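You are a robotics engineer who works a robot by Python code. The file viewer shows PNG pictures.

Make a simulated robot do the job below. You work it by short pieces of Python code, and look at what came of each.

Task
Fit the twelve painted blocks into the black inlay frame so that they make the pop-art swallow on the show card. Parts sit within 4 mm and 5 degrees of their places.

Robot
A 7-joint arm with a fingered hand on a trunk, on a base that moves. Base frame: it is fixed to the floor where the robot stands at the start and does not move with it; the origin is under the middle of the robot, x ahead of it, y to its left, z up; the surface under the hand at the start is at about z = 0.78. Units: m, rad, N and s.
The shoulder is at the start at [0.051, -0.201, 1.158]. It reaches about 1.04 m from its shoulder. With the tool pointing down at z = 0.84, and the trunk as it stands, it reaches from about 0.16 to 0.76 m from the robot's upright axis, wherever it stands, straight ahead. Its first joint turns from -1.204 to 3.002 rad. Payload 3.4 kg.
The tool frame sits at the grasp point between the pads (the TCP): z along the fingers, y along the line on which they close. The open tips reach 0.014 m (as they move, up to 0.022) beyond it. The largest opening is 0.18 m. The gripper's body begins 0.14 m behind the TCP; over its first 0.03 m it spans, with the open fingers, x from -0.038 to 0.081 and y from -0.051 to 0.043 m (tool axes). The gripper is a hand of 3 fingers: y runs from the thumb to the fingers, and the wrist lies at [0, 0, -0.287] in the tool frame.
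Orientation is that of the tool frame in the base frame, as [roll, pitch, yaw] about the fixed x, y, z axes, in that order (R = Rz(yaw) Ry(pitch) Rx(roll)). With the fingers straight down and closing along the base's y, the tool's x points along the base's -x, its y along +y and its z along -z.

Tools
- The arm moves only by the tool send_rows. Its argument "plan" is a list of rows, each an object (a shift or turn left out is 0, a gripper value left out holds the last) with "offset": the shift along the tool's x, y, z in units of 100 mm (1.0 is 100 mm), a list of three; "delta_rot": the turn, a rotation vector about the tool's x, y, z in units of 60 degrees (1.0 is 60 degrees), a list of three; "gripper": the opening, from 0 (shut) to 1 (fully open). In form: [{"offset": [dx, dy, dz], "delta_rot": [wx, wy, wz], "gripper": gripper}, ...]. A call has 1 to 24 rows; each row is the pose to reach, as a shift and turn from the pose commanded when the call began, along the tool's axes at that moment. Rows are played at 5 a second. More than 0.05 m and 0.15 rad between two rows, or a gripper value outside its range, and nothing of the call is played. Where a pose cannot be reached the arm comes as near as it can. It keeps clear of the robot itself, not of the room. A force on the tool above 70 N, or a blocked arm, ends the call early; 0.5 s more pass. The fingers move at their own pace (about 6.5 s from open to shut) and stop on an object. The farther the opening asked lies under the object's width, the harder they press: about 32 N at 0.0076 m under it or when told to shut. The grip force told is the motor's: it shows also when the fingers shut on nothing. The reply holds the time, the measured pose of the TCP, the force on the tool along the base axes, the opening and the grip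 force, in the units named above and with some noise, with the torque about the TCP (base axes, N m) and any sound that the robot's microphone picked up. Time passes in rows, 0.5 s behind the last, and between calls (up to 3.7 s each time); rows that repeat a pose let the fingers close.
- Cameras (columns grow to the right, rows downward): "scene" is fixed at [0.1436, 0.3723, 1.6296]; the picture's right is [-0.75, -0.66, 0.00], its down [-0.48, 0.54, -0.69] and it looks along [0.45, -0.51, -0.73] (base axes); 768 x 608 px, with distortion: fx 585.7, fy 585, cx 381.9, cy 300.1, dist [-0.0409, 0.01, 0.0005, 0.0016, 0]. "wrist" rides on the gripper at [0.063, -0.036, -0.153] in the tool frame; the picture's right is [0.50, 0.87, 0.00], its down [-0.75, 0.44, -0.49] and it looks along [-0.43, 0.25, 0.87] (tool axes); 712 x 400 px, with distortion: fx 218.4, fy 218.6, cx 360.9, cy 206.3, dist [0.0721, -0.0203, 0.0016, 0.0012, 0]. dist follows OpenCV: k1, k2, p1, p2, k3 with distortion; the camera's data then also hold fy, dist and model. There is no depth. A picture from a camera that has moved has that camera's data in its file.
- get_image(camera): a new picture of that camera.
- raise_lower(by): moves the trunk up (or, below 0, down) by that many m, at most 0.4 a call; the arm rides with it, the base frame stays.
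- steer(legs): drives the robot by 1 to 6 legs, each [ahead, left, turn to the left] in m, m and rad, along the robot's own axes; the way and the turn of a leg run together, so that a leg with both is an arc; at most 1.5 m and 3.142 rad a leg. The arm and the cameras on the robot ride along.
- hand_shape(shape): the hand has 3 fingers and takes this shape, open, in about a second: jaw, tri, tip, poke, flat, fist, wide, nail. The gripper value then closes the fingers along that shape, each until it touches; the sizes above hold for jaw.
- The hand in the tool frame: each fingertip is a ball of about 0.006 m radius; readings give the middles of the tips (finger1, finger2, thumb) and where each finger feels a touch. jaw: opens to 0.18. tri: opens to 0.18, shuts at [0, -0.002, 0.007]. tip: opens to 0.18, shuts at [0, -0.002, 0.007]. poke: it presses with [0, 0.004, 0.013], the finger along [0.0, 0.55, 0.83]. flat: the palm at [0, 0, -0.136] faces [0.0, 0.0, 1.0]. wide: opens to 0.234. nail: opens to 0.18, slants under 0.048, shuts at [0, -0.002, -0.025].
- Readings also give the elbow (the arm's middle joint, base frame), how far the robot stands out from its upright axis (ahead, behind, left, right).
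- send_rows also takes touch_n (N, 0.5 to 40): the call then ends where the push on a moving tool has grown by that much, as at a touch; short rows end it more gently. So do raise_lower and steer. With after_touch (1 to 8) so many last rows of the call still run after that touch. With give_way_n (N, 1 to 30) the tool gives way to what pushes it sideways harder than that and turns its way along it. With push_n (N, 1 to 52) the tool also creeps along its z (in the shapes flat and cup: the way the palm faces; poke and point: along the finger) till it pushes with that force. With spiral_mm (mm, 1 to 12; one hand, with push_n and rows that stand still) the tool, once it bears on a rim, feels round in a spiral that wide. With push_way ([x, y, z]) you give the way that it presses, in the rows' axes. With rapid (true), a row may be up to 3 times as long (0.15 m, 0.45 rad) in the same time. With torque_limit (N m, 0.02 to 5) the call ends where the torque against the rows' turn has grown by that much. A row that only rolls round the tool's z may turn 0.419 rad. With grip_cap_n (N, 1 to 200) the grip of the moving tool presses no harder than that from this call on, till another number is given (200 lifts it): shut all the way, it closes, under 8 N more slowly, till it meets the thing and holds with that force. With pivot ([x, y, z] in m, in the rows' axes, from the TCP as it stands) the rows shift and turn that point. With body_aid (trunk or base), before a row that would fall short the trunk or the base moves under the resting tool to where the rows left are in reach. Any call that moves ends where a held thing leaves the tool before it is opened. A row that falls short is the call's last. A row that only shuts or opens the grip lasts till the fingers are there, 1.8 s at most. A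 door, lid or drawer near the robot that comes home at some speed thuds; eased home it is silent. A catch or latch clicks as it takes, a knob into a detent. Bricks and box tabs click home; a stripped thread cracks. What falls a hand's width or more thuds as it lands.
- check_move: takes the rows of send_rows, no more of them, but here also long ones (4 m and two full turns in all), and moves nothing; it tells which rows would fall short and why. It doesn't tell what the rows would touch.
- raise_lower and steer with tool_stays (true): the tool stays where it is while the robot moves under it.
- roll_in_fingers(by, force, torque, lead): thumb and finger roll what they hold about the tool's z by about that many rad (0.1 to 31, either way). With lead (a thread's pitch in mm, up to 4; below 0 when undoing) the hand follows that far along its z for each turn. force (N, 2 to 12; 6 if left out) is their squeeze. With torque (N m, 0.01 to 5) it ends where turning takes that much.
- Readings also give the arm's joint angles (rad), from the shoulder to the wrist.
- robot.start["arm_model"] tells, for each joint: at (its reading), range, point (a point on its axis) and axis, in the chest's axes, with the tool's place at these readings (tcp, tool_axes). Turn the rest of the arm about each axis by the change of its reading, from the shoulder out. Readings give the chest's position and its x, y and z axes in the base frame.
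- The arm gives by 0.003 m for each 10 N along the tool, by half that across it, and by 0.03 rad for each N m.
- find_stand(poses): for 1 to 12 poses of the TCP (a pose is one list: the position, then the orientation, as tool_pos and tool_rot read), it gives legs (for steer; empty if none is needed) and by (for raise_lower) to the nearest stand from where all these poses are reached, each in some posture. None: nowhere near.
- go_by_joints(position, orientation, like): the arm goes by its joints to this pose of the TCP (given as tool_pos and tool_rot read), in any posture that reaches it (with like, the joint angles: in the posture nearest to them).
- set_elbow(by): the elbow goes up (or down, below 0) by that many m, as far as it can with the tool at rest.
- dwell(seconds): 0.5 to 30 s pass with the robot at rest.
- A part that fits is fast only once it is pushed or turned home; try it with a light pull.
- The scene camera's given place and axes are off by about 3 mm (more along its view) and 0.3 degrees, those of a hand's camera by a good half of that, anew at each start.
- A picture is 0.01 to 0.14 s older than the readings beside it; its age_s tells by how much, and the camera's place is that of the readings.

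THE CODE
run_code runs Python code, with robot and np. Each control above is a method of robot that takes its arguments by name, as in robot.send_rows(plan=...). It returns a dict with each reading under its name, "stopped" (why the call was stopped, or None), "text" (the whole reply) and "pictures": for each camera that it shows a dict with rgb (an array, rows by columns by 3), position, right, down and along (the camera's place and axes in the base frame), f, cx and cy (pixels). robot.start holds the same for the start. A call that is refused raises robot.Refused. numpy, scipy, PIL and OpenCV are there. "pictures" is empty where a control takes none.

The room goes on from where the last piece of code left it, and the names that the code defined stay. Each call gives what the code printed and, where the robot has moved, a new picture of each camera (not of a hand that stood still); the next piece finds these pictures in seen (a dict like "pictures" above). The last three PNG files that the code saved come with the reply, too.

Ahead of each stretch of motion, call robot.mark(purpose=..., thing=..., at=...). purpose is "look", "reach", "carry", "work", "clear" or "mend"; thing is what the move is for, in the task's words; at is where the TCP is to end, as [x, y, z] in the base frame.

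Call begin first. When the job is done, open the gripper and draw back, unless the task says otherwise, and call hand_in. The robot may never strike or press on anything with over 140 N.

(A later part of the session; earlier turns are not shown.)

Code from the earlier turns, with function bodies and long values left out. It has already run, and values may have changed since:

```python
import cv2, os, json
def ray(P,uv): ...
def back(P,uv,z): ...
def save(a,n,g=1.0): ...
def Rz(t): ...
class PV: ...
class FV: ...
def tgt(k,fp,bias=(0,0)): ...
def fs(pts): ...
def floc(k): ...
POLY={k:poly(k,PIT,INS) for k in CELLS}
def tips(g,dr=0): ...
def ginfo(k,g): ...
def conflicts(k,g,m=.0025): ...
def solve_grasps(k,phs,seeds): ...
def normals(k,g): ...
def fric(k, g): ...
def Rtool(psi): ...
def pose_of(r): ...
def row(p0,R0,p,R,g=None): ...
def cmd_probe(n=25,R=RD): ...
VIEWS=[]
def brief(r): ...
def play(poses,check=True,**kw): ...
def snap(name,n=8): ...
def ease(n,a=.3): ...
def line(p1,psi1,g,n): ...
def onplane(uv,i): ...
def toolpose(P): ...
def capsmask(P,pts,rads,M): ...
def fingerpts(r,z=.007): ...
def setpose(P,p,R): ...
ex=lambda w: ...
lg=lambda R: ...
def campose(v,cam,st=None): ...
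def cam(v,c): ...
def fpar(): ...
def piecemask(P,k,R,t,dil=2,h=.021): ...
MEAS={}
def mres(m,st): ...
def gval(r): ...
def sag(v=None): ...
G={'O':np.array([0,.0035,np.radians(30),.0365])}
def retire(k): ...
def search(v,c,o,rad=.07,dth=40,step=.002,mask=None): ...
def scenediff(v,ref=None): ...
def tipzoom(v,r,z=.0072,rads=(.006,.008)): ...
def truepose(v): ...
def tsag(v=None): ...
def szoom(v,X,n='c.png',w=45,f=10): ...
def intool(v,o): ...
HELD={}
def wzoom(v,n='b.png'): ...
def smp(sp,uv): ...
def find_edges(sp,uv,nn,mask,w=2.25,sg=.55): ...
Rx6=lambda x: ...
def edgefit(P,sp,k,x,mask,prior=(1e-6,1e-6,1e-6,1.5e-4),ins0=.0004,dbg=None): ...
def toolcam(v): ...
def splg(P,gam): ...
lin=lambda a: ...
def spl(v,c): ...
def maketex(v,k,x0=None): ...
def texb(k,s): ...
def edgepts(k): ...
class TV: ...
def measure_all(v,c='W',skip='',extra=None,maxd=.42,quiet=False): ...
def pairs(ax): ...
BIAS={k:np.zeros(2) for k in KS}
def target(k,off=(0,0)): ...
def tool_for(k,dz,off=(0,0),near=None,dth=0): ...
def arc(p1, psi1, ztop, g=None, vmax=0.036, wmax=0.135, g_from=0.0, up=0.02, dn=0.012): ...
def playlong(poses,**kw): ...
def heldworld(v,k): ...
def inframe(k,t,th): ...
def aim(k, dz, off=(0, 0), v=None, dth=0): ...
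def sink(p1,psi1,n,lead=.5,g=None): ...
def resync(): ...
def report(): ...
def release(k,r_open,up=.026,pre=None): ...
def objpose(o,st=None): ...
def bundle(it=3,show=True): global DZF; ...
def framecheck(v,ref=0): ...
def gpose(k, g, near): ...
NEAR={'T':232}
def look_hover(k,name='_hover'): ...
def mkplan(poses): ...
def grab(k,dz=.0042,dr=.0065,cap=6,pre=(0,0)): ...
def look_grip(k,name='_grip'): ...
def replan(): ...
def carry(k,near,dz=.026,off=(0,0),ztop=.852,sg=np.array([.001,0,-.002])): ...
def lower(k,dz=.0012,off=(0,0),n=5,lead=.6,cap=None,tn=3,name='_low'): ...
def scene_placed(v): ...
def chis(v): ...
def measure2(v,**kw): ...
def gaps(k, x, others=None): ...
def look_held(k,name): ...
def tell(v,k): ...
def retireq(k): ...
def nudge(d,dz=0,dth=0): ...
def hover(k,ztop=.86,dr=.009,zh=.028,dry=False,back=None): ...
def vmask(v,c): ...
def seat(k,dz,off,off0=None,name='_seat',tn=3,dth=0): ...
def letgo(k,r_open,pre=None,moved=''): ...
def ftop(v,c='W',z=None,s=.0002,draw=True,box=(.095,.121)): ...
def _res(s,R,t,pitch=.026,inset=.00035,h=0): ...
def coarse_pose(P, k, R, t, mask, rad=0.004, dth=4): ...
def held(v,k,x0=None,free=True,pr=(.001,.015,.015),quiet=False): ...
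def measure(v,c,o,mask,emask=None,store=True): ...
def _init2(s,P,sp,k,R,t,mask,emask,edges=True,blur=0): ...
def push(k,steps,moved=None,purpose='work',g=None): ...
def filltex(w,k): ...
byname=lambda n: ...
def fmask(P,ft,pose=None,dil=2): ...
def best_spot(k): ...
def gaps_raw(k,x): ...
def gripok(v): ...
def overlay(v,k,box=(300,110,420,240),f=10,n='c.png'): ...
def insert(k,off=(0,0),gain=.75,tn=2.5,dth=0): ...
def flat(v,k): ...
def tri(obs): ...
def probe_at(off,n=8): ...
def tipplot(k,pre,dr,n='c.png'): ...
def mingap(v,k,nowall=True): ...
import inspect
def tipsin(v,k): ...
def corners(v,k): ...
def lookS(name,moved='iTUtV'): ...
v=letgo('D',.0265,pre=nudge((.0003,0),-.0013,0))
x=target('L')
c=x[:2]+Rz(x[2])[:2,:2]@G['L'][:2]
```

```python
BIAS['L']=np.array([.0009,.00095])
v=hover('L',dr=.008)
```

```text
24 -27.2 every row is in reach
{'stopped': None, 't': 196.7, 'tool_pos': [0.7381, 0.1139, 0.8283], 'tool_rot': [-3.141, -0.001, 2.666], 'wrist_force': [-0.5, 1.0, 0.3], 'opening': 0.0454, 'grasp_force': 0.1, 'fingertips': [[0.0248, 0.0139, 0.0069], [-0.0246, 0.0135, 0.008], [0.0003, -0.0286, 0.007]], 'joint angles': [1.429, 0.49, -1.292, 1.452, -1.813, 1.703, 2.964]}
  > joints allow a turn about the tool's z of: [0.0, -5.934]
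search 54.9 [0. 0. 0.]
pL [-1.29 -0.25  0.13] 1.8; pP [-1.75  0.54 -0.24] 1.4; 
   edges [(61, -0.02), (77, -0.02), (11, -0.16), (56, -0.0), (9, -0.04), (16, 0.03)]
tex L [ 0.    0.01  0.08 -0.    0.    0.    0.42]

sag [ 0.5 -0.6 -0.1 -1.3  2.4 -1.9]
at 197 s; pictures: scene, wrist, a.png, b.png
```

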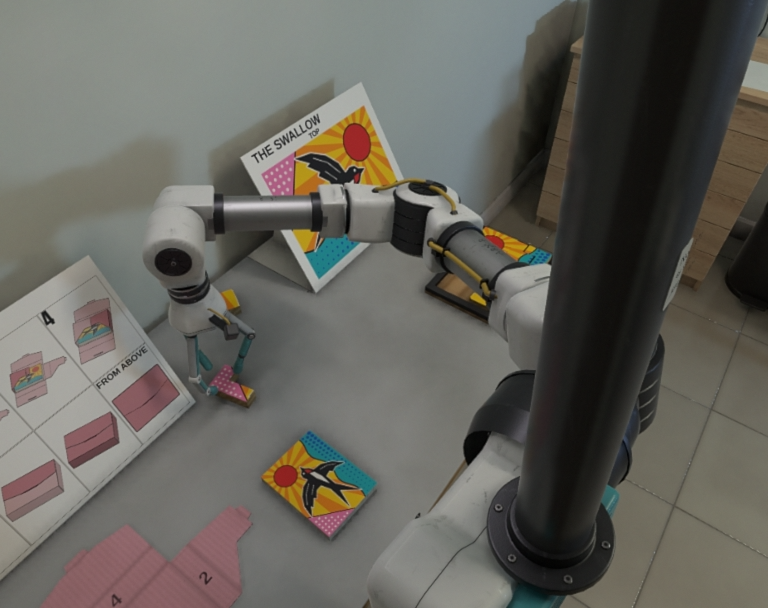

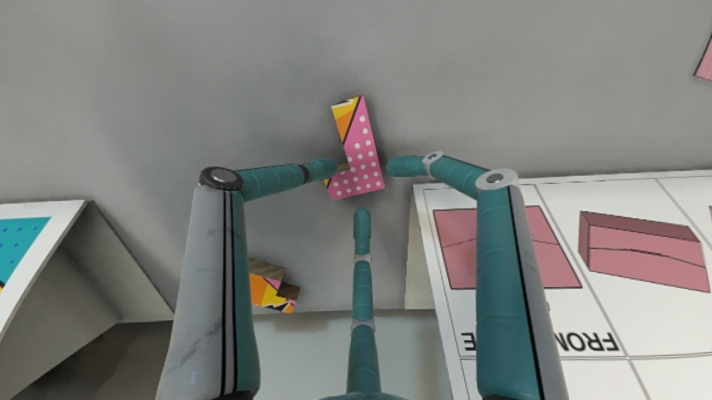

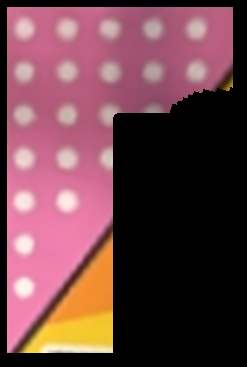

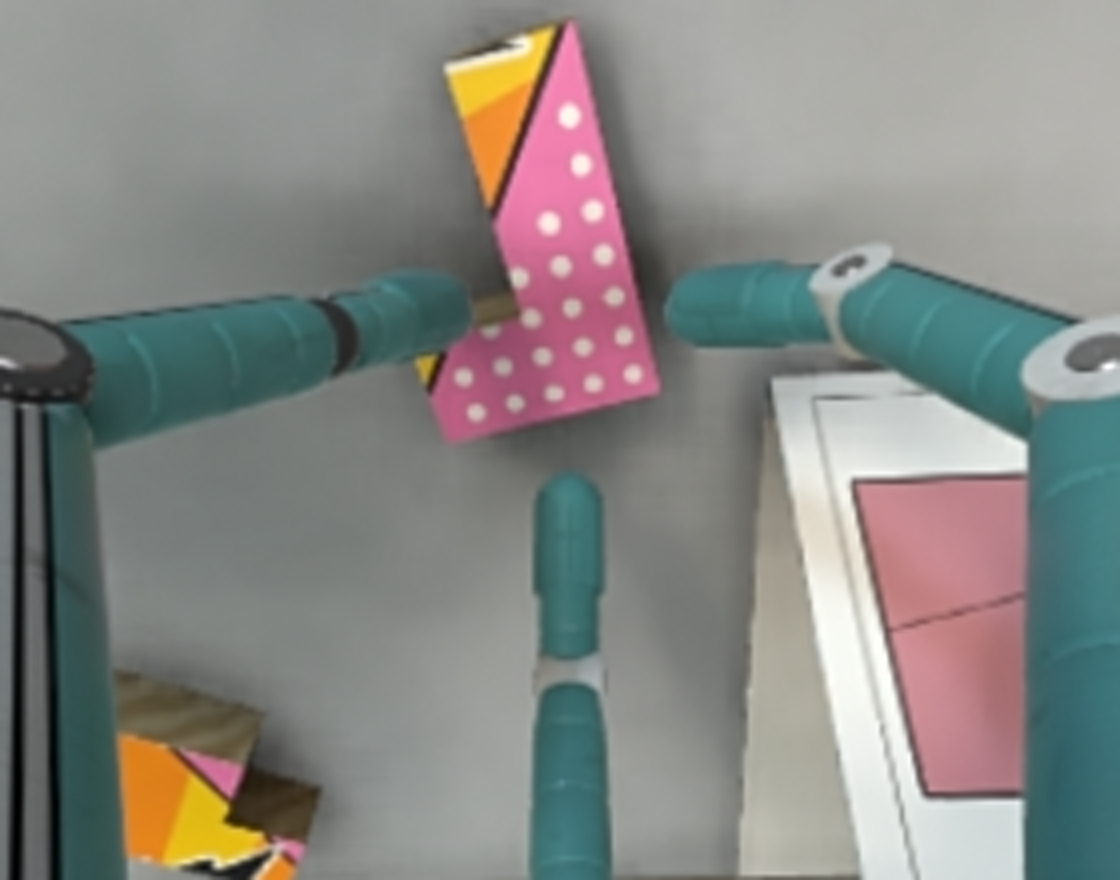

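```python
v=grab('L',dz=.0046,dr=.008,cap=8); print(gripok(v))
```

```text
{'stopped': None, 't': 199.1, 'tool_pos': [0.7401, 0.1183, 0.8029], 'tool_rot': [-3.141, -0.001, 2.666], 'wrist_force': [-0.4, 0.0, -0.2], 'opening': 0.031, 'grasp_force': 8.0, 'fingertips': [[0.0175, 0.0092, 0.0065], [-0.0164, 0.0101, 0.0072], [0.0001, -0.0207, 0.0068]], 'joint angles': [1.398, 0.485, -1.306, 1.44, -1.84, 1.667, 2.957]}
  > mean force: [-0.26, -0.07, 0.0]
  > touch: [[0.0144, 0.0072, 0.007], [-0.0141, 0.0079, 0.0067], [-0.0004, -0.0175, 0.0064]]
  > joints allow a turn about the tool's z of: [0.0, -5.934]

sag [ 0.6 -3.1 -0.4 -2.1  0.9 -5. ]
was  L [-10.36 -12.1   45.18  -4.33   0.13   0.01]
held L [ -9.59 -14.98  45.1   -3.09   0.52  -0.39] 3.1 edge pts 165 / 299 outline only: [-0.    0.02 -0.  ]
held L [ -9.29 -14.89  45.15  -4.33   0.13   0.01] 3.4 edge pts 144 / 299 outline only: [ 0.39  0.38 -0.17]
True
at 199 s; pictures: scene, wrist, b.png
```

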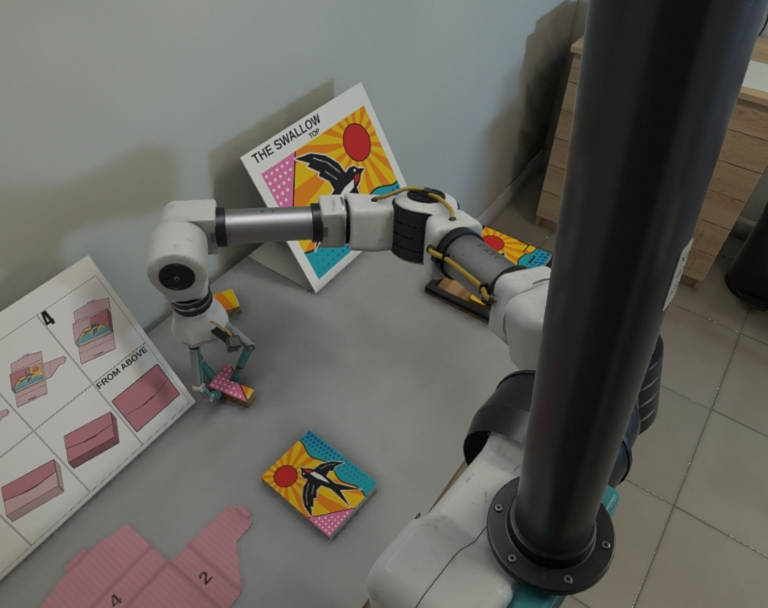

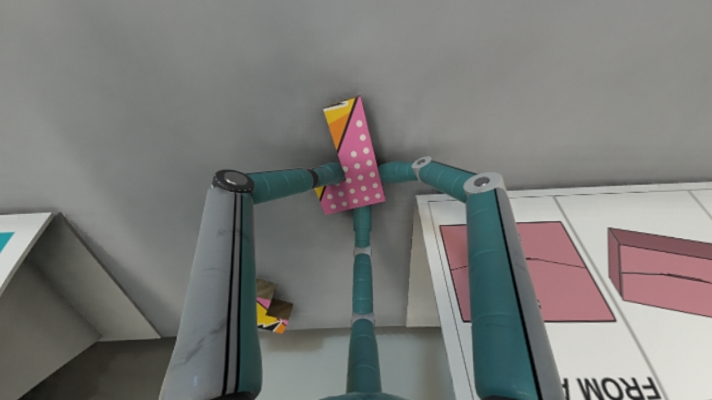

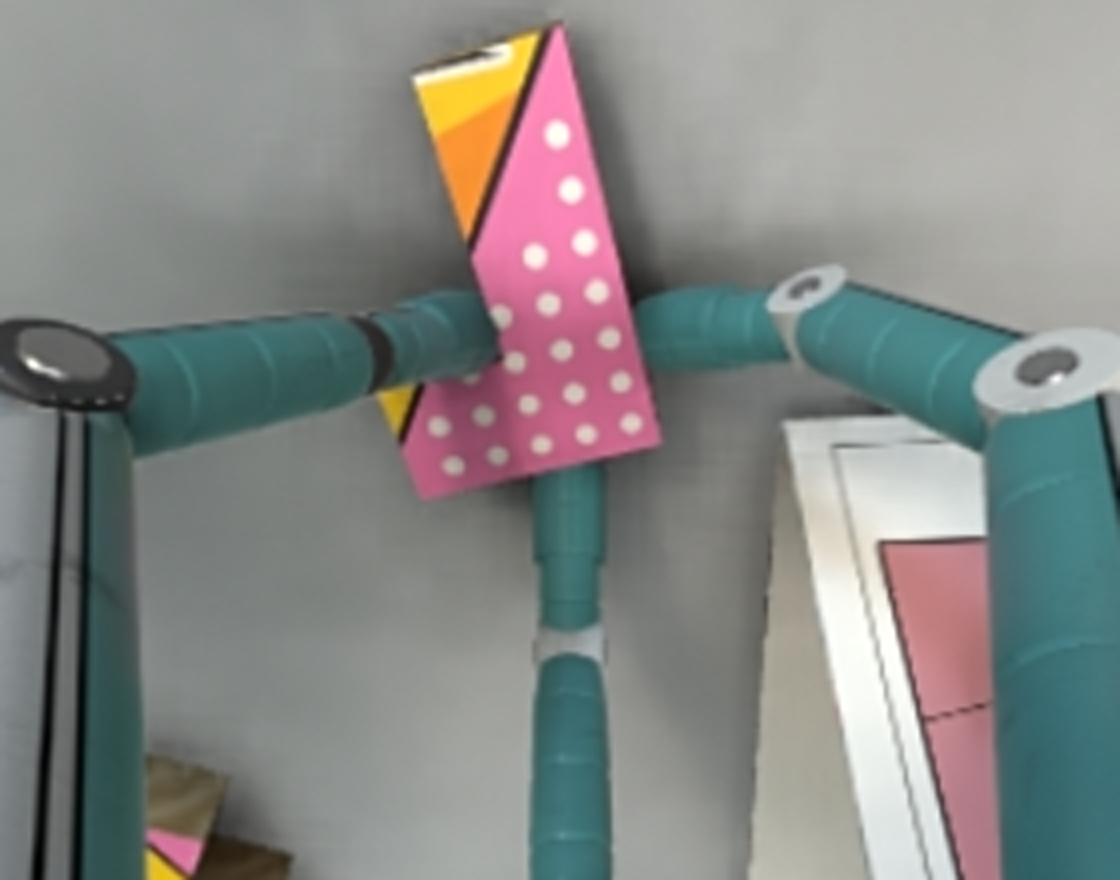

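```python
HELD['L']=held(v,'L',HELD['L']); 
for key in list(MEAS):
    if key[0]=='L_grip' or (not isinstance(key[0],str) and False): print(key)
v=carry('L',-39,dz=.0175,off=(.0035,-.0025),sg=np.array([.0005,-.0008,-.0008]),ztop=.853)
```

```text
held L [ -9.59 -14.98  45.1   -3.09   0.52  -0.39] 3.1 edge pts 165 / 299 outline only: [-0.    0.02 -0.  ]
20 -39.4 every row is in reach
{'stopped': None, 't': 203.6, 'tool_pos': [0.6006, -0.3369, 0.8285], 'tool_rot': [3.138, 0.006, 2.452], 'wrist_force': [0.1, 0.4, 0.2], 'opening': 0.0311, 'grasp_force': 7.7, 'fingertips': [[0.0172, 0.0096, 0.0062], [-0.0176, 0.0092, 0.0066], [0.0001, -0.0207, 0.0068]], 'joint angles': [1.203, 1.522, -1.173, 1.662, -1.607, 1.491, 2.396]}
  > touch: [[0.0131, 0.0069, 0.0068], [-0.0157, 0.0059, 0.0063], [0.0004, -0.0177, 0.0067]]
  > joints allow a turn about the tool's z of: [0.524, -5.236]
held L [ -9.71 -15.3   44.69  -3.05   0.3   -0.67] 3.9 edge pts 164 / 299 outline only: [0.02 0.1  0.08]

F [-0.16  0.16  0.18] 3.0; qO [0.03 0.04 0.01] 3.5; qT [-0.01 -0.1   0.11] 2.9; qi [-0.07 -0.03  0.31] 4.6; qU [-0.    0.02 -0.12] 3.3; ql [-0.04  0.06 -0.11] 2.7; qI [ 0.04 -0.05  0.08] 3.7; qS [ 0.07  0.02 -0.2 ] 3.3; qD [-0.01  0.01  0.06] 3.0; 
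{'F': 19, 'qO': 4, 'qT': 4, 'qi': 12, 'qU': 1, 'ql': 3, 'qI': 4, 'qS': 5, 'qD': 2}
sag [ 1.  -2.2 -0.4 -1.3 -3.5 -2. ] | foot (up,left,deg) [ 4.81 -3.18 -0.53] top [ 4.47 -3.04] want [0.9  0.95] 
foot above floor 17.84 17.0 18.5 tilt [-0.27 -0.91] gaps {'dnO': 5.35, 'lf#': 3.71, 'up#': -4.04}
at 204 s; pictures: scene, wrist, b.png
```

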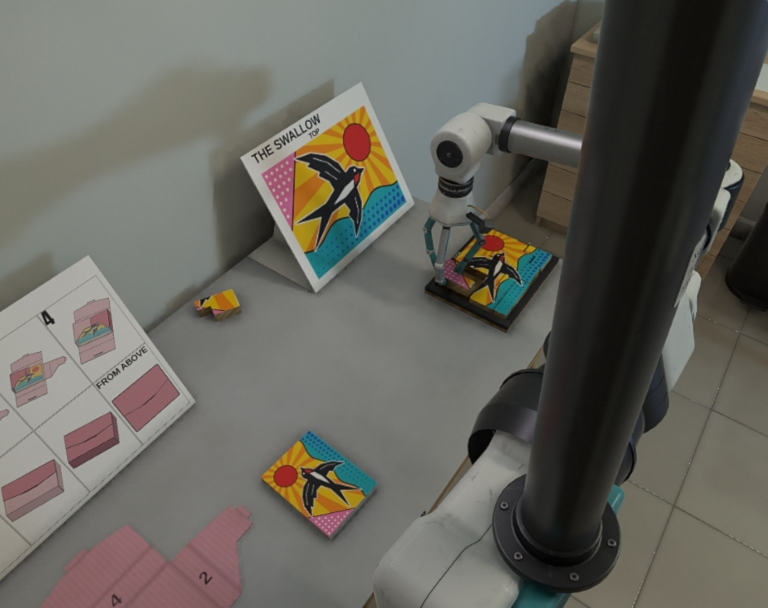

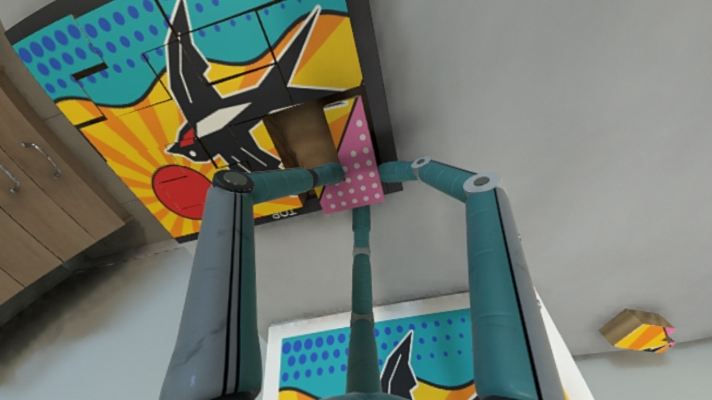

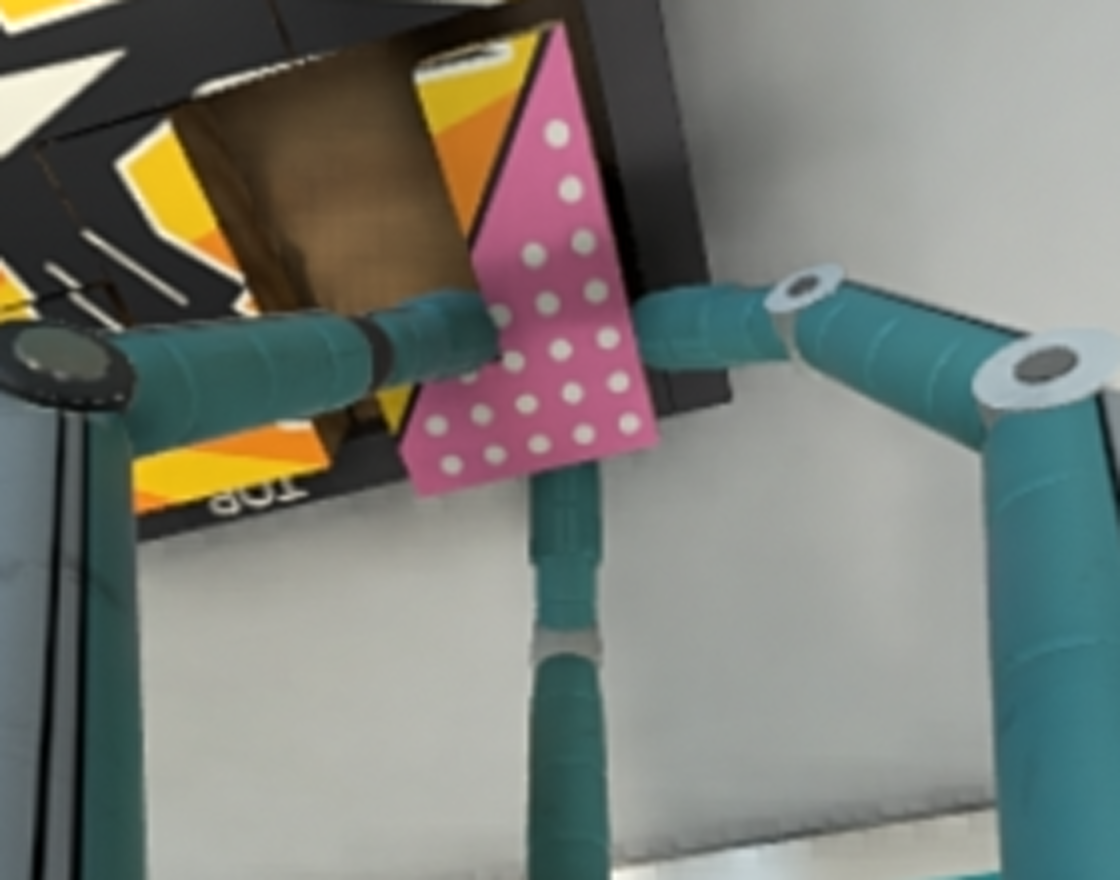

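```python
retireq('O')
v=lower('L',dz=.0046,off=(-.0018,-.0018),n=5,lead=.35); report()
```

```text
{'stopped': None, 't': 205.0, 'tool_pos': [0.5946, -0.3343, 0.8146], 'tool_rot': [3.138, 0.004, 2.463], 'wrist_force': [0.6, 0.1, -0.3], 'opening': 0.0312, 'grasp_force': 8.2, 'fingertips': [[0.018, 0.0092, 0.007], [-0.0169, 0.0092, 0.0057], [0.0001, -0.0207, 0.0068]], 'joint angles': [1.176, 1.531, -1.187, 1.677, -1.609, 1.454, 2.396]}
  > touch: [[0.0151, 0.006, 0.0067], [-0.0146, 0.006, 0.0052], [-0.0001, -0.0177, 0.0057]]
  > joints allow a turn about the tool's z of: [0.524, -5.236]
held L [ -9.72 -15.63  45.81  -3.11   0.66  -0.77] 4.1 edge pts 162 / 299 outline only: [0.04 0.04 0.  ]

F [0.01 0.28 0.01] 2.9; qO [0.   0.02 0.01] 3.5; qT [ 0.01 -0.11  0.07] 3.0; qi [ 0.02 -0.02  0.21] 4.7; qU [ 0.03  0.04 -0.15] 3.4; qt [-0.02 -0.02  0.09] 2.6; ql [-0.02  0.03  0.02] 2.8; qI [ 0.14 -0.06 -0.16] 3.9; qS [ 0.04  0.   -0.09] 3.4; qD [-0.03 -0.01  0.04] 3.1; 
{'F': 10, 'qO': 3, 'qT': 3, 'qi': 9, 'qU': 1, 'qt': 1, 'ql': 0, 'qI': 3, 'qS': 2, 'qD': 1}
sag [ 1.1 -1.2 -0.5  0.7 -2.1 -2.2] | foot (up,left,deg) [-0.87  0.02  1.11] top [-1.31  0.04] want [0.9  0.95] 
foot above floor 4.49 3.6 5.2 tilt [ 0.07 -1.13] gaps {'dnO': 0.36, 'lf#': 0.29, 'up#': 1.19}
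   O [-0.78  0.9   0.29] want [-0.25  0.65]
   T [0.7  0.7  0.47] want [0.04 0.27]
   V [ 0.65  0.33 -0.15] want [0.6 0.2]
   i [ 1.48  0.7  -0.09] want [ 0.24 -0.34]
   U [ 0.76 -1.13  0.19] want [ 0.6 -0.6]
   t [ 1.29 -1.26 -0.18] want [ 0.63 -0.47]
   l [-0.86 -1.24  0.27] want [-0.8 -0.9]
   I [-0.89  0.68 -0.08] want [-0.8  0.7]
   S [ 1.44 -0.88  1.22] want [ 0.1  -0.24]
   D [-0.71 -0.11 -0.56] want [-0.25  1.03]
at 205 s; pictures: scene, wrist, b.png
```

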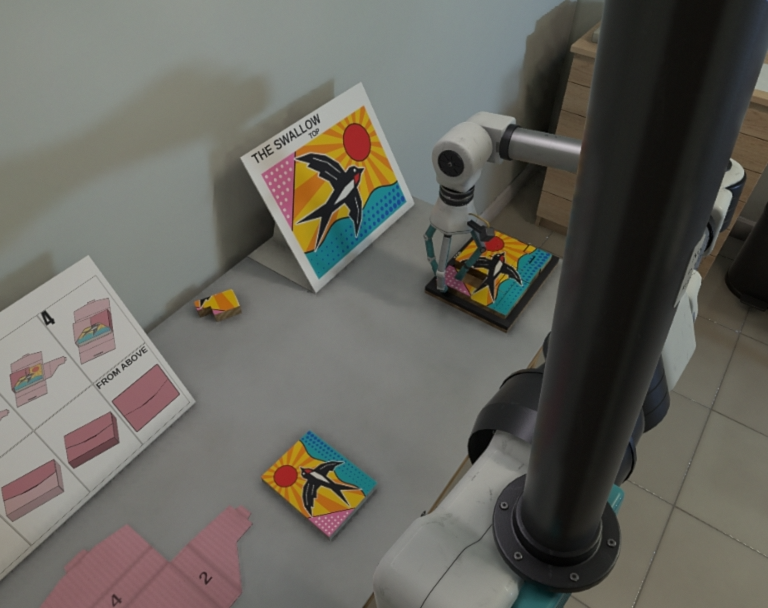

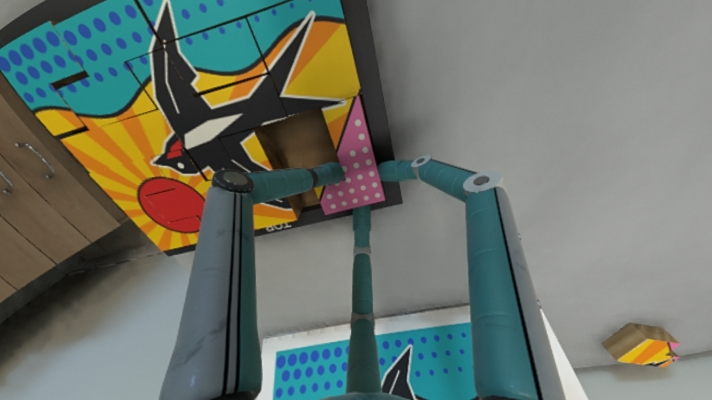

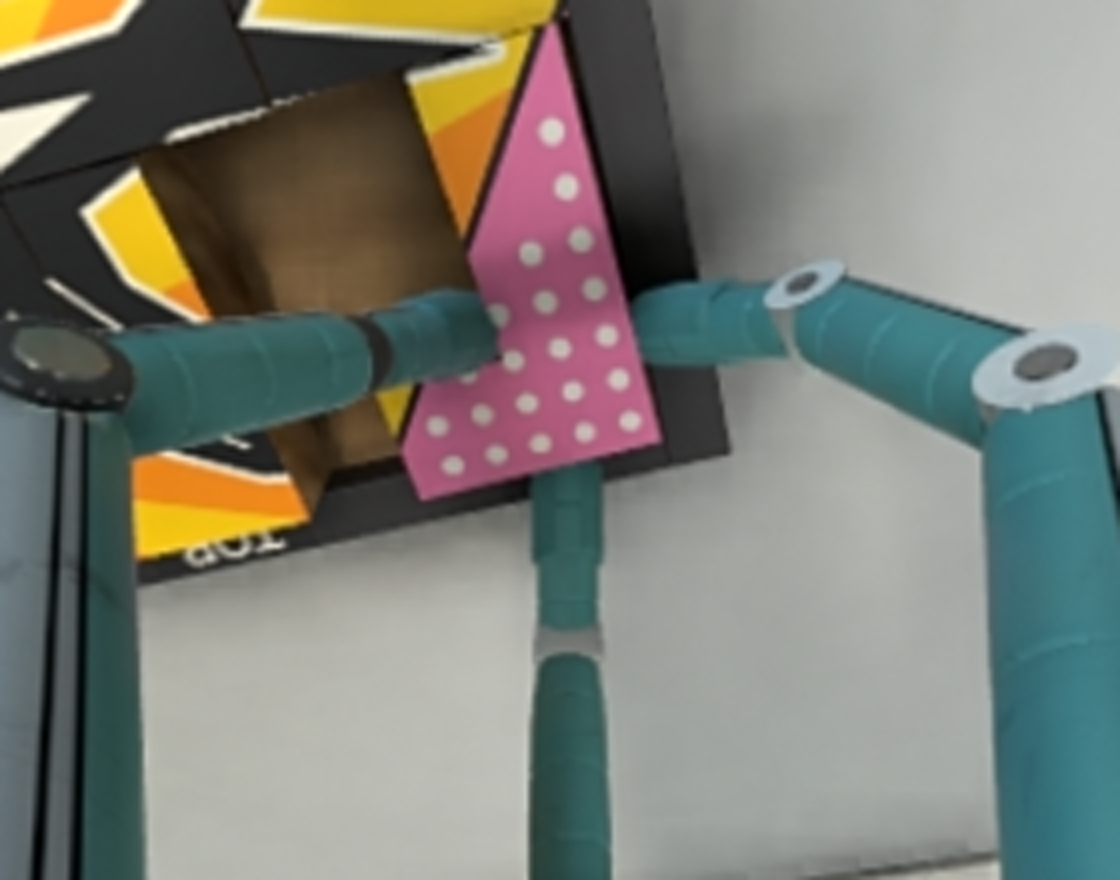

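```python
v=letgo('L',.0245,pre=nudge((.0023,.0010),-.0007,-1.1),moved='O'); flat(v,'L'); best_spot('P')
```

```text
{'stopped': None, 't': 205.9, 'tool_pos': [0.5969, -0.3318, 0.8141], 'tool_rot': [3.139, 0.002, 2.445], 'wrist_force': [-0.1, -0.4, 0.5], 'opening': 0.0355, 'grasp_force': 0.0, 'fingertips': [[0.0194, 0.0108, 0.0072], [-0.019, 0.0105, 0.0067], [0.0004, -0.0238, 0.0065]], 'joint angles': [1.176, 1.525, -1.187, 1.674, -1.611, 1.454, 2.416]}
  > joints allow a turn about the tool's z of: [0.524, -5.411]

F [-0.    0.26  0.01] 2.9; qO [-0.    0.01 -0.  ] 3.5; qT [ 0.03 -0.06  0.04] 3.0; qi [ 0.03 -0.03  0.11] 4.6; qU [ 0.02 -0.   -0.13] 3.4; qt [-0.01 -0.09 -0.17] 2.4; ql [-0.03  0.01 -0.04] 2.7; qI [ 0.22  0.01 -0.24] 3.8; qS [ 0.05  0.04 -0.1 ] 3.4; qD [0.   0.03 0.03] 3.1; qL [ 0.01 -0.01 -0.01] 4.0; 
{'F': 16, 'qO': 2, 'qT': 3, 'qi': 7, 'qU': 2, 'qt': 1, 'ql': 0, 'qI': 4, 'qS': 1, 'qD': 2, 'qL': 1}
   O [-0.76  0.86  0.29] want [-0.25  0.65]
   T [0.7  0.67 0.49] want [0.04 0.27]
   V [ 0.65  0.31 -0.15] want [0.6 0.2]
   i [ 1.45  0.68 -0.06] want [ 0.24 -0.34]
   U [ 0.77 -1.14  0.17] want [ 0.6 -0.6]
   t [ 1.29 -1.28 -0.18] want [ 0.63 -0.47]
   l [-0.86 -1.25  0.27] want [-0.8 -0.9]
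   I [-0.87  0.66 -0.1 ] want [-0.8  0.7]
   S [ 1.45 -0.89  1.2 ] want [ 0.1  -0.24]
   D [-0.71 -0.12 -0.55] want [-0.25  1.03]
   L [ 0.48  1.2  -0.05] want [0.9  0.95]
  flat? L dz,tilt [ 0.25  0.14 -0.29]
best P [0.26 0.77 0.15] {'dnO': 1.58, 'dnT': 0.52, 'lfL': 0.99, 'rtV': 0.93, 'up#': 0.62, 'upL': 0.89}
at 206 s; pictures: scene, wrist, b.png
```

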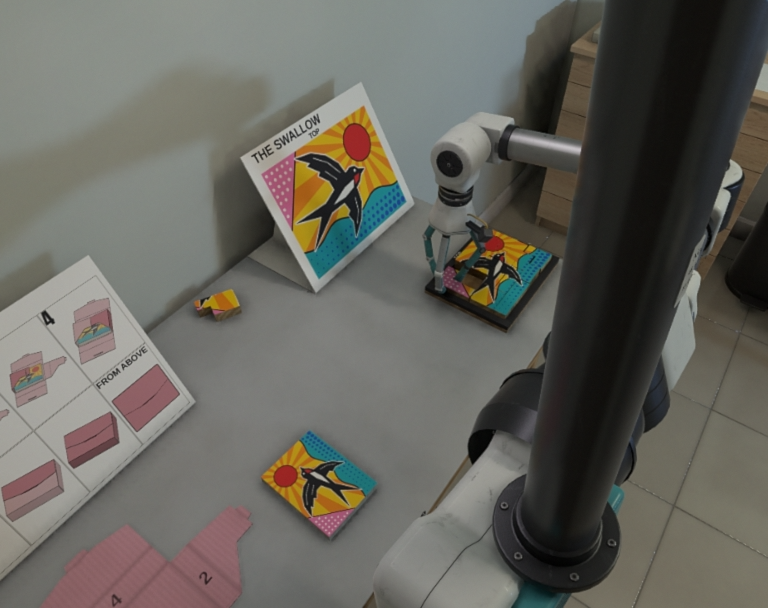

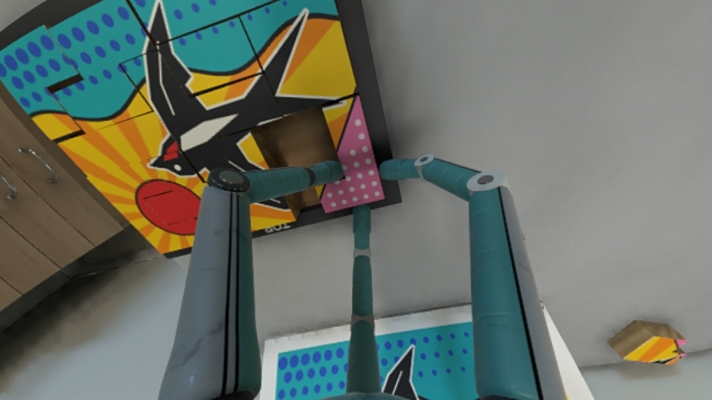

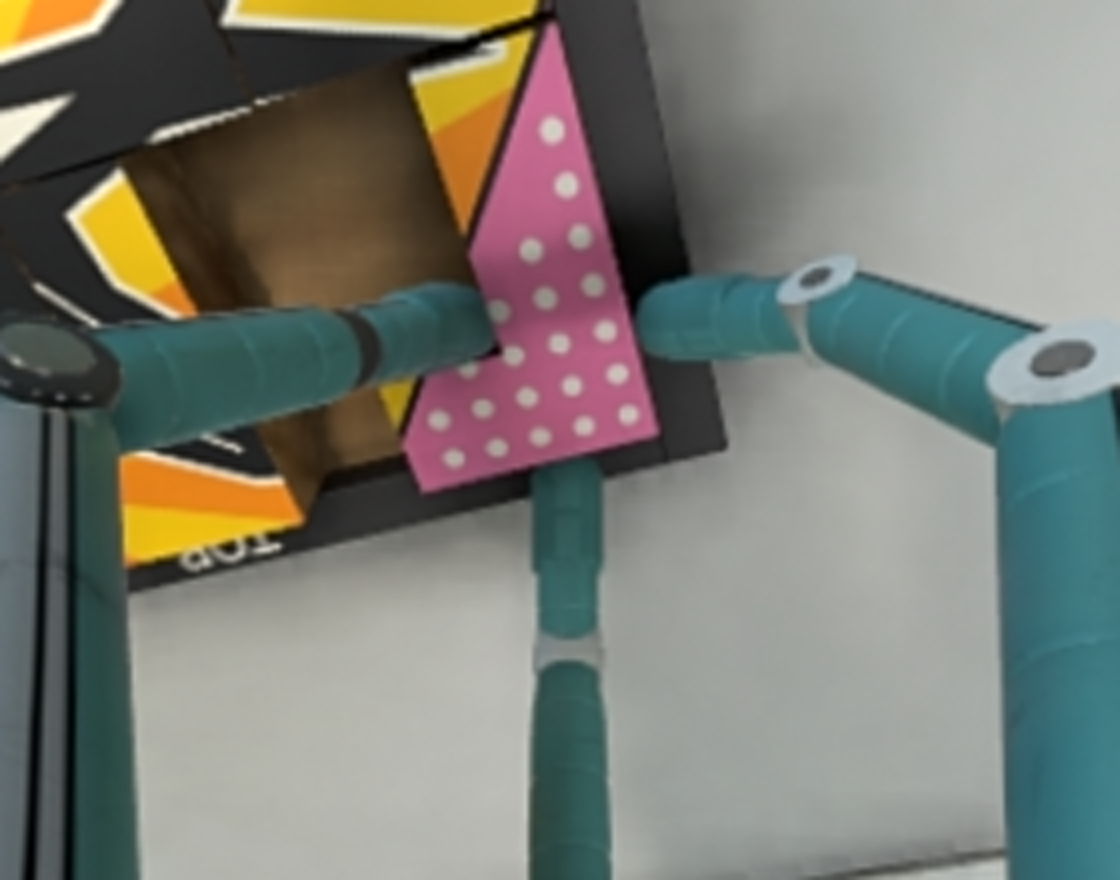

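```python
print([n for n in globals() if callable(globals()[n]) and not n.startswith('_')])
print([vv['name'] for vv in VIEWS])
vo=[vv for vv in VIEWS if vv['name'].startswith('O_')]
for vv in vo: print(vv['name'],vv['r']['fingertips'])
save(cv2.resize(vo[0]['W']['rgb'],None,fx=2,fy=2,interpolation=cv2.INTER_CUBIC),'a.png',1.3)
vl=[vv for vv in VIEWS if vv['name']=='L_hover'][0]
save(cv2.resize(vl['W']['rgb'][180:400,0:480],None,fx=3,fy=3,interpolation=cv2.INTER_CUBIC),'b.png',1.6)
save(cv2.resize(VIEWS[-1]['S']['rgb'][100:420,80:580],None,fx=3,fy=3,interpolation=cv2.INTER_CUBIC),'c.png',1.8)
```

```text
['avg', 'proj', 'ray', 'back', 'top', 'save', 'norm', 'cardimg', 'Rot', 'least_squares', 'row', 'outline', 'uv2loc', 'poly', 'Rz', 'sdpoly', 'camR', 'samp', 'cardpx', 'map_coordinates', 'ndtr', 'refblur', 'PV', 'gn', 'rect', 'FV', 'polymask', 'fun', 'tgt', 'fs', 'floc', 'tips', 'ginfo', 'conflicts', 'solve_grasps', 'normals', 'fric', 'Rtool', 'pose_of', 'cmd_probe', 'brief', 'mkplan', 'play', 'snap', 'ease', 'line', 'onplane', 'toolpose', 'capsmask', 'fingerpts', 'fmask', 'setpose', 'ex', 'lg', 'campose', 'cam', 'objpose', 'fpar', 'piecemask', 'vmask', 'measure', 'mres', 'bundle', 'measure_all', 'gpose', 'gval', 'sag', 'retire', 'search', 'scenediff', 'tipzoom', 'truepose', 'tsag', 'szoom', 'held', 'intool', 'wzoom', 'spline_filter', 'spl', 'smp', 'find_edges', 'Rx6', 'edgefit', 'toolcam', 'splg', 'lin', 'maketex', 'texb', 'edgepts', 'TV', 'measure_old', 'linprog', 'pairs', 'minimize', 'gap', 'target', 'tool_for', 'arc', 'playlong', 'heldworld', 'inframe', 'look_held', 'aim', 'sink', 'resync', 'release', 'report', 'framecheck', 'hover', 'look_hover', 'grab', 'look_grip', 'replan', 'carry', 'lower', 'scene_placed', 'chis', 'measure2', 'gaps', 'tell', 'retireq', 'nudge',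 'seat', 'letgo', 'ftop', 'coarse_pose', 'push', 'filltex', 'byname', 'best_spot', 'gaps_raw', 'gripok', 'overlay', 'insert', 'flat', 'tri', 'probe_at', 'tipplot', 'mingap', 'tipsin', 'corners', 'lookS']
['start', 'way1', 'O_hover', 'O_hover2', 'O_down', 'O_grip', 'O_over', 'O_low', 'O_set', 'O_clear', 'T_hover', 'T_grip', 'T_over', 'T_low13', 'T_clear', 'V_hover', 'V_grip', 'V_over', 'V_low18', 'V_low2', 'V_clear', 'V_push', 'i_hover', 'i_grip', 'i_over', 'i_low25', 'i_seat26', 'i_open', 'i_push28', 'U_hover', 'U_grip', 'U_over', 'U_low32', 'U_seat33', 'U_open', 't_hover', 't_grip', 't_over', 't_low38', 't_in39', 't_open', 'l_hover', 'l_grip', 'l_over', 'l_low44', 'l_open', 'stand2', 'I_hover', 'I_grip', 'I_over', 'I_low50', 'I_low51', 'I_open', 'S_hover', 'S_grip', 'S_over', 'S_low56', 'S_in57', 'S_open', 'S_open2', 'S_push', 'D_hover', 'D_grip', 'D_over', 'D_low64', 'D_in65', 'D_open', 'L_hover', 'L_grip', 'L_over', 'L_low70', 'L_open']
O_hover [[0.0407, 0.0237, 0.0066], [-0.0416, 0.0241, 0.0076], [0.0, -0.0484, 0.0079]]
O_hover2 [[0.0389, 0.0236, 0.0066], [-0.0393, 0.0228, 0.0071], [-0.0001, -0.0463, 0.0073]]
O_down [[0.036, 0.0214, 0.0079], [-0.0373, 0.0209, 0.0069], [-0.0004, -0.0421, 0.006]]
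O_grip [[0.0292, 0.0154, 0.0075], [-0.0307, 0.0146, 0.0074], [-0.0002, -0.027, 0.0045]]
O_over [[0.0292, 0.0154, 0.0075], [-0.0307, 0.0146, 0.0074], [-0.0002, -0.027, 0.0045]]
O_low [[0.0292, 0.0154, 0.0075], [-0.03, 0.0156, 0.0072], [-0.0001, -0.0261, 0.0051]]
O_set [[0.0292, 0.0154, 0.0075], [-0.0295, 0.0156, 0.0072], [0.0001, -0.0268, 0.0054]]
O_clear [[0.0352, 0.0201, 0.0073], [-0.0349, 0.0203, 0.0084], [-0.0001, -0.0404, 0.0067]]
at 206 s; pictures: a.png, b.png, c.png
```

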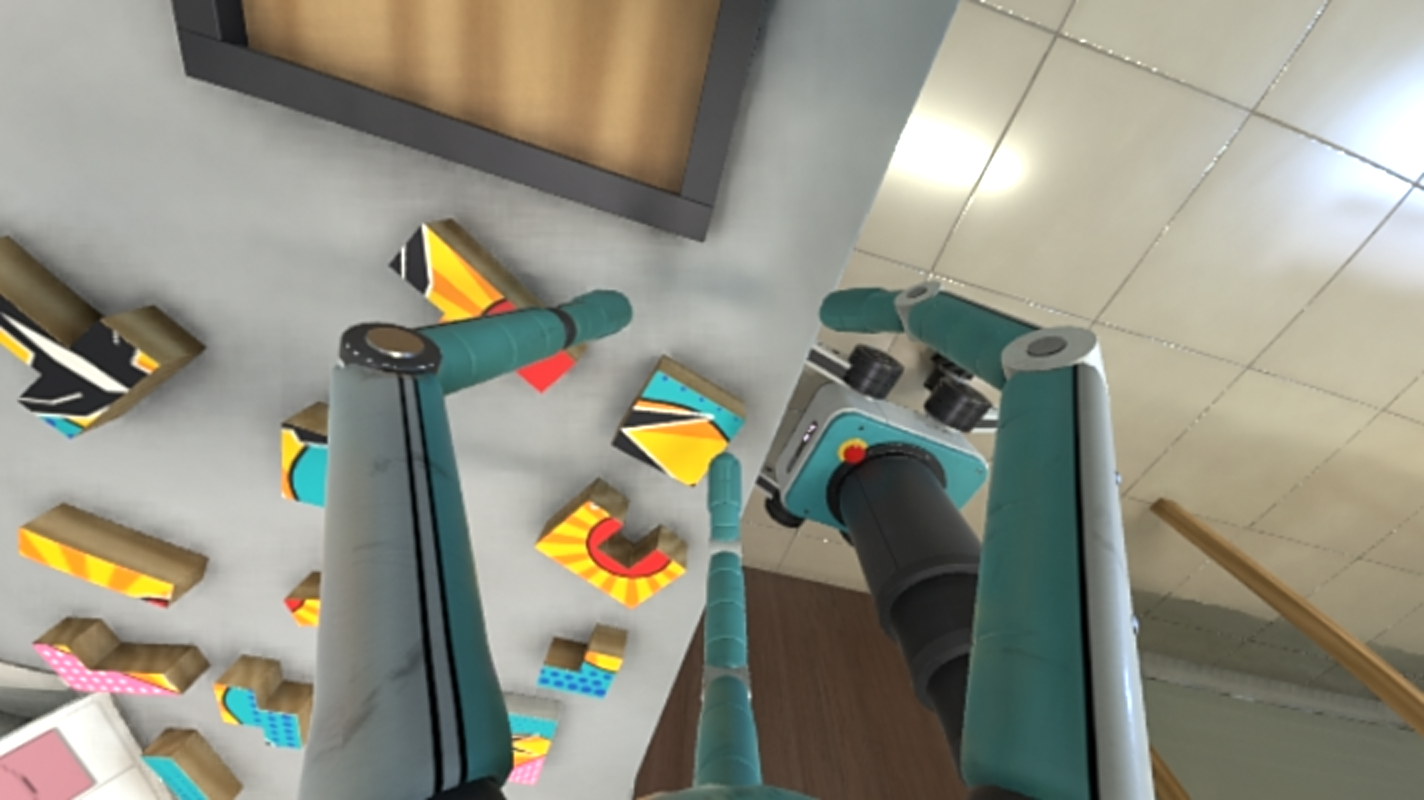

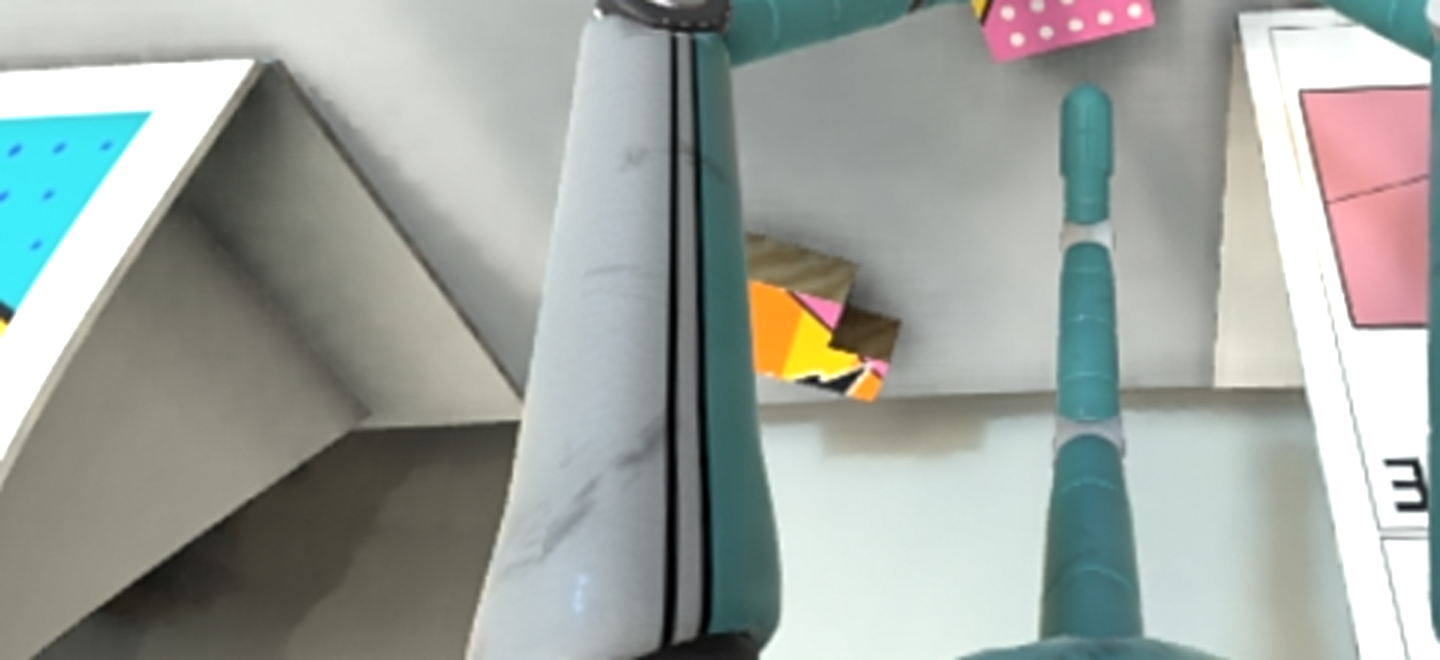

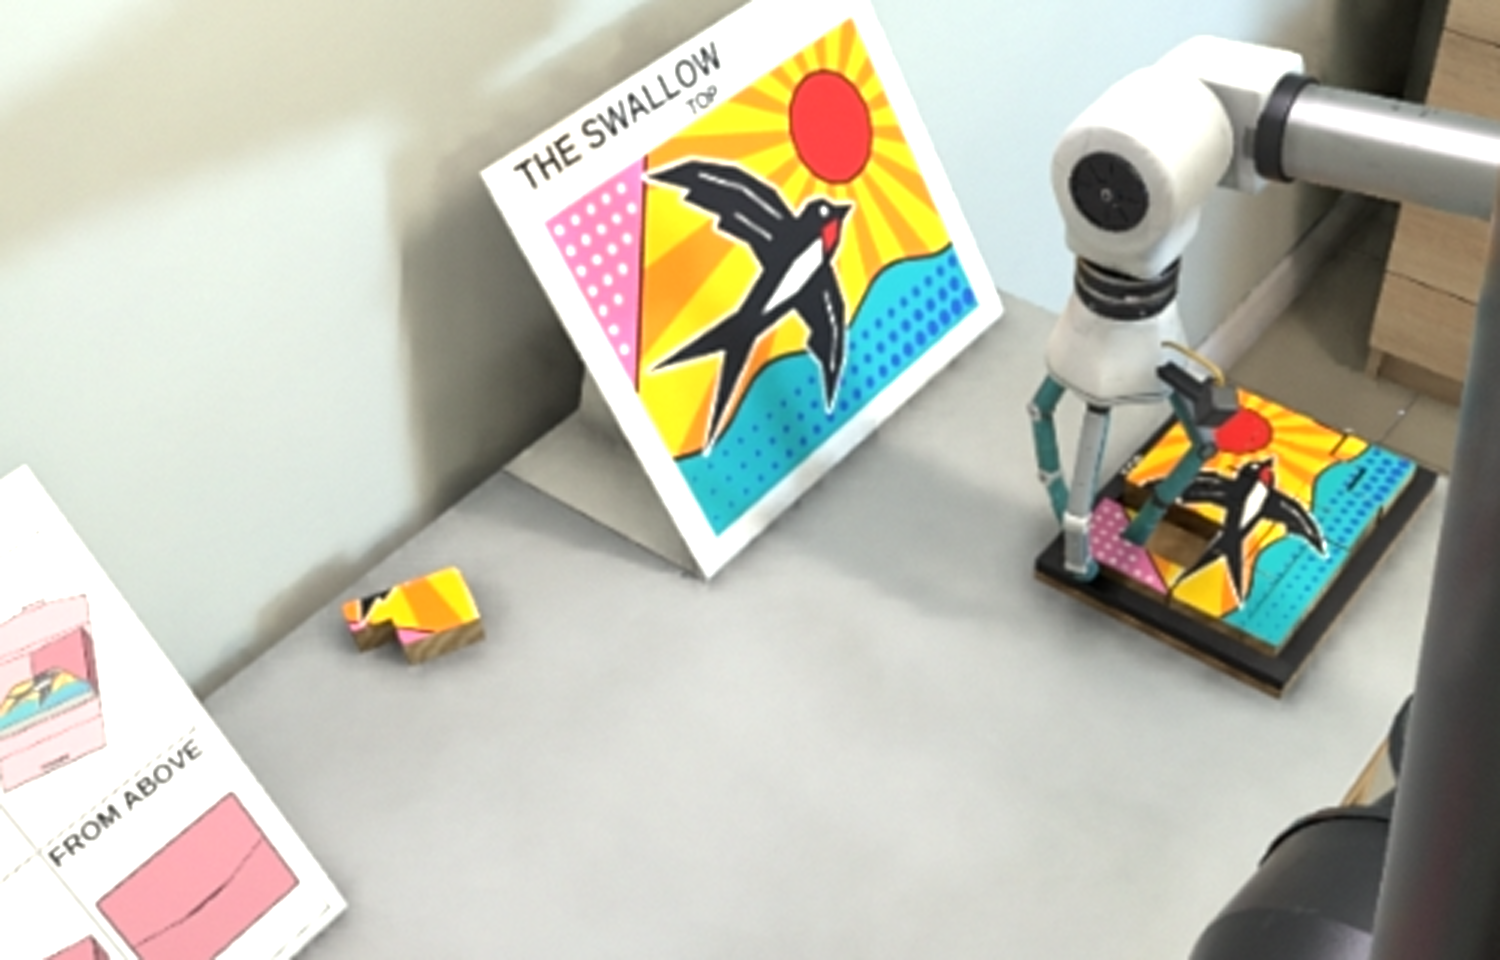

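```python
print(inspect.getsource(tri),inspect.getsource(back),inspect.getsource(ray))
PS=cam(VIEWS[-1],'S'); PW=cam(vl,'W')
def tri2(a,b):
    A=np.zeros((3,3)); y=np.zeros(3); L=[]
    for P,q in (a,b):
        d=np.ravel(ray(P,np.array([q],float))); d=d/np.linalg.norm(d); M=np.eye(3)-np.outer(d,d); A+=M; y+=M@P['position']; L.append((M,P['position']))
    x=np.linalg.solve(A,y); return x.round(4),[round(np.linalg.norm(M@(x-p)),4) for M,p in L]
sp=lambda u,v:(80+(u+.5)/3-.5,100+(v+.5)/3-.5); wp=lambda u,v:((u+.5)/3-.5,180+(v+.5)/3-.5)
print('shadow',tri2((PS,sp(350,552)),(PW,wp(822,455))),tri2((PS,sp(288,596)),(PW,wp(985,450))))
print('table edge',back(PS,np.array([sp(210,692),sp(380,563),sp(495,475)]),.776).round(3),back(PW,np.array([wp(780,403),wp(1000,393),wp(1200,388)]),.776).round(3))
print('baseboard',back(PS,np.array([sp(1240,362),sp(1370,215)]),0).round(3))
for vv,px in ((vo[0],(339/2,343/2)),(vl,(198,180))):
    T=toolcam(vv); d=np.ravel(ray(T,np.array([px],float))); print(T['position'],[ (T['position']+d*(x-T['position'][0])/d[0]).round(4) for x in (-.006,0,.006)])
```

```text
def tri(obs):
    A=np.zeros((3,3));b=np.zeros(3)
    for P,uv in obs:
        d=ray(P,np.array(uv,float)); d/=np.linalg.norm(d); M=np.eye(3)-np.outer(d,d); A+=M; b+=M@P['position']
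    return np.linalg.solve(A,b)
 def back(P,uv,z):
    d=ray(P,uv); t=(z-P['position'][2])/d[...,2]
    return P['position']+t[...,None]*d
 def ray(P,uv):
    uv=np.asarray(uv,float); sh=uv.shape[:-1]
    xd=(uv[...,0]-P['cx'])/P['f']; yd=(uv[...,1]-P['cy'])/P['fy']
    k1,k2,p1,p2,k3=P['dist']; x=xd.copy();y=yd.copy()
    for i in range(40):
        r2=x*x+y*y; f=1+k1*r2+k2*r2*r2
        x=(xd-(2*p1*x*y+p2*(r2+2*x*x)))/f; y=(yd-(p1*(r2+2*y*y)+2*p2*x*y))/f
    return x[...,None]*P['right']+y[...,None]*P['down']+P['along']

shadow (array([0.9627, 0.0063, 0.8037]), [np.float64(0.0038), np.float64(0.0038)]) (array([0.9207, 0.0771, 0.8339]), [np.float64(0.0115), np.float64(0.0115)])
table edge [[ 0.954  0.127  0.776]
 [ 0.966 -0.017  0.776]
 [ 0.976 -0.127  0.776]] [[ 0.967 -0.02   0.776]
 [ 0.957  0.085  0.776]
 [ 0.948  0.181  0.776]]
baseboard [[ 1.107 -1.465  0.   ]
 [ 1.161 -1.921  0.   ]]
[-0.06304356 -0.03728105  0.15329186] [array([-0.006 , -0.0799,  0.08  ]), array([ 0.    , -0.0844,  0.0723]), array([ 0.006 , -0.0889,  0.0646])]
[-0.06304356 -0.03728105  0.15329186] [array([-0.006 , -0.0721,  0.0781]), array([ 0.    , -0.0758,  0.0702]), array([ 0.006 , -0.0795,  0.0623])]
at 206 s; pictures: none, as the robot has not moved
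```

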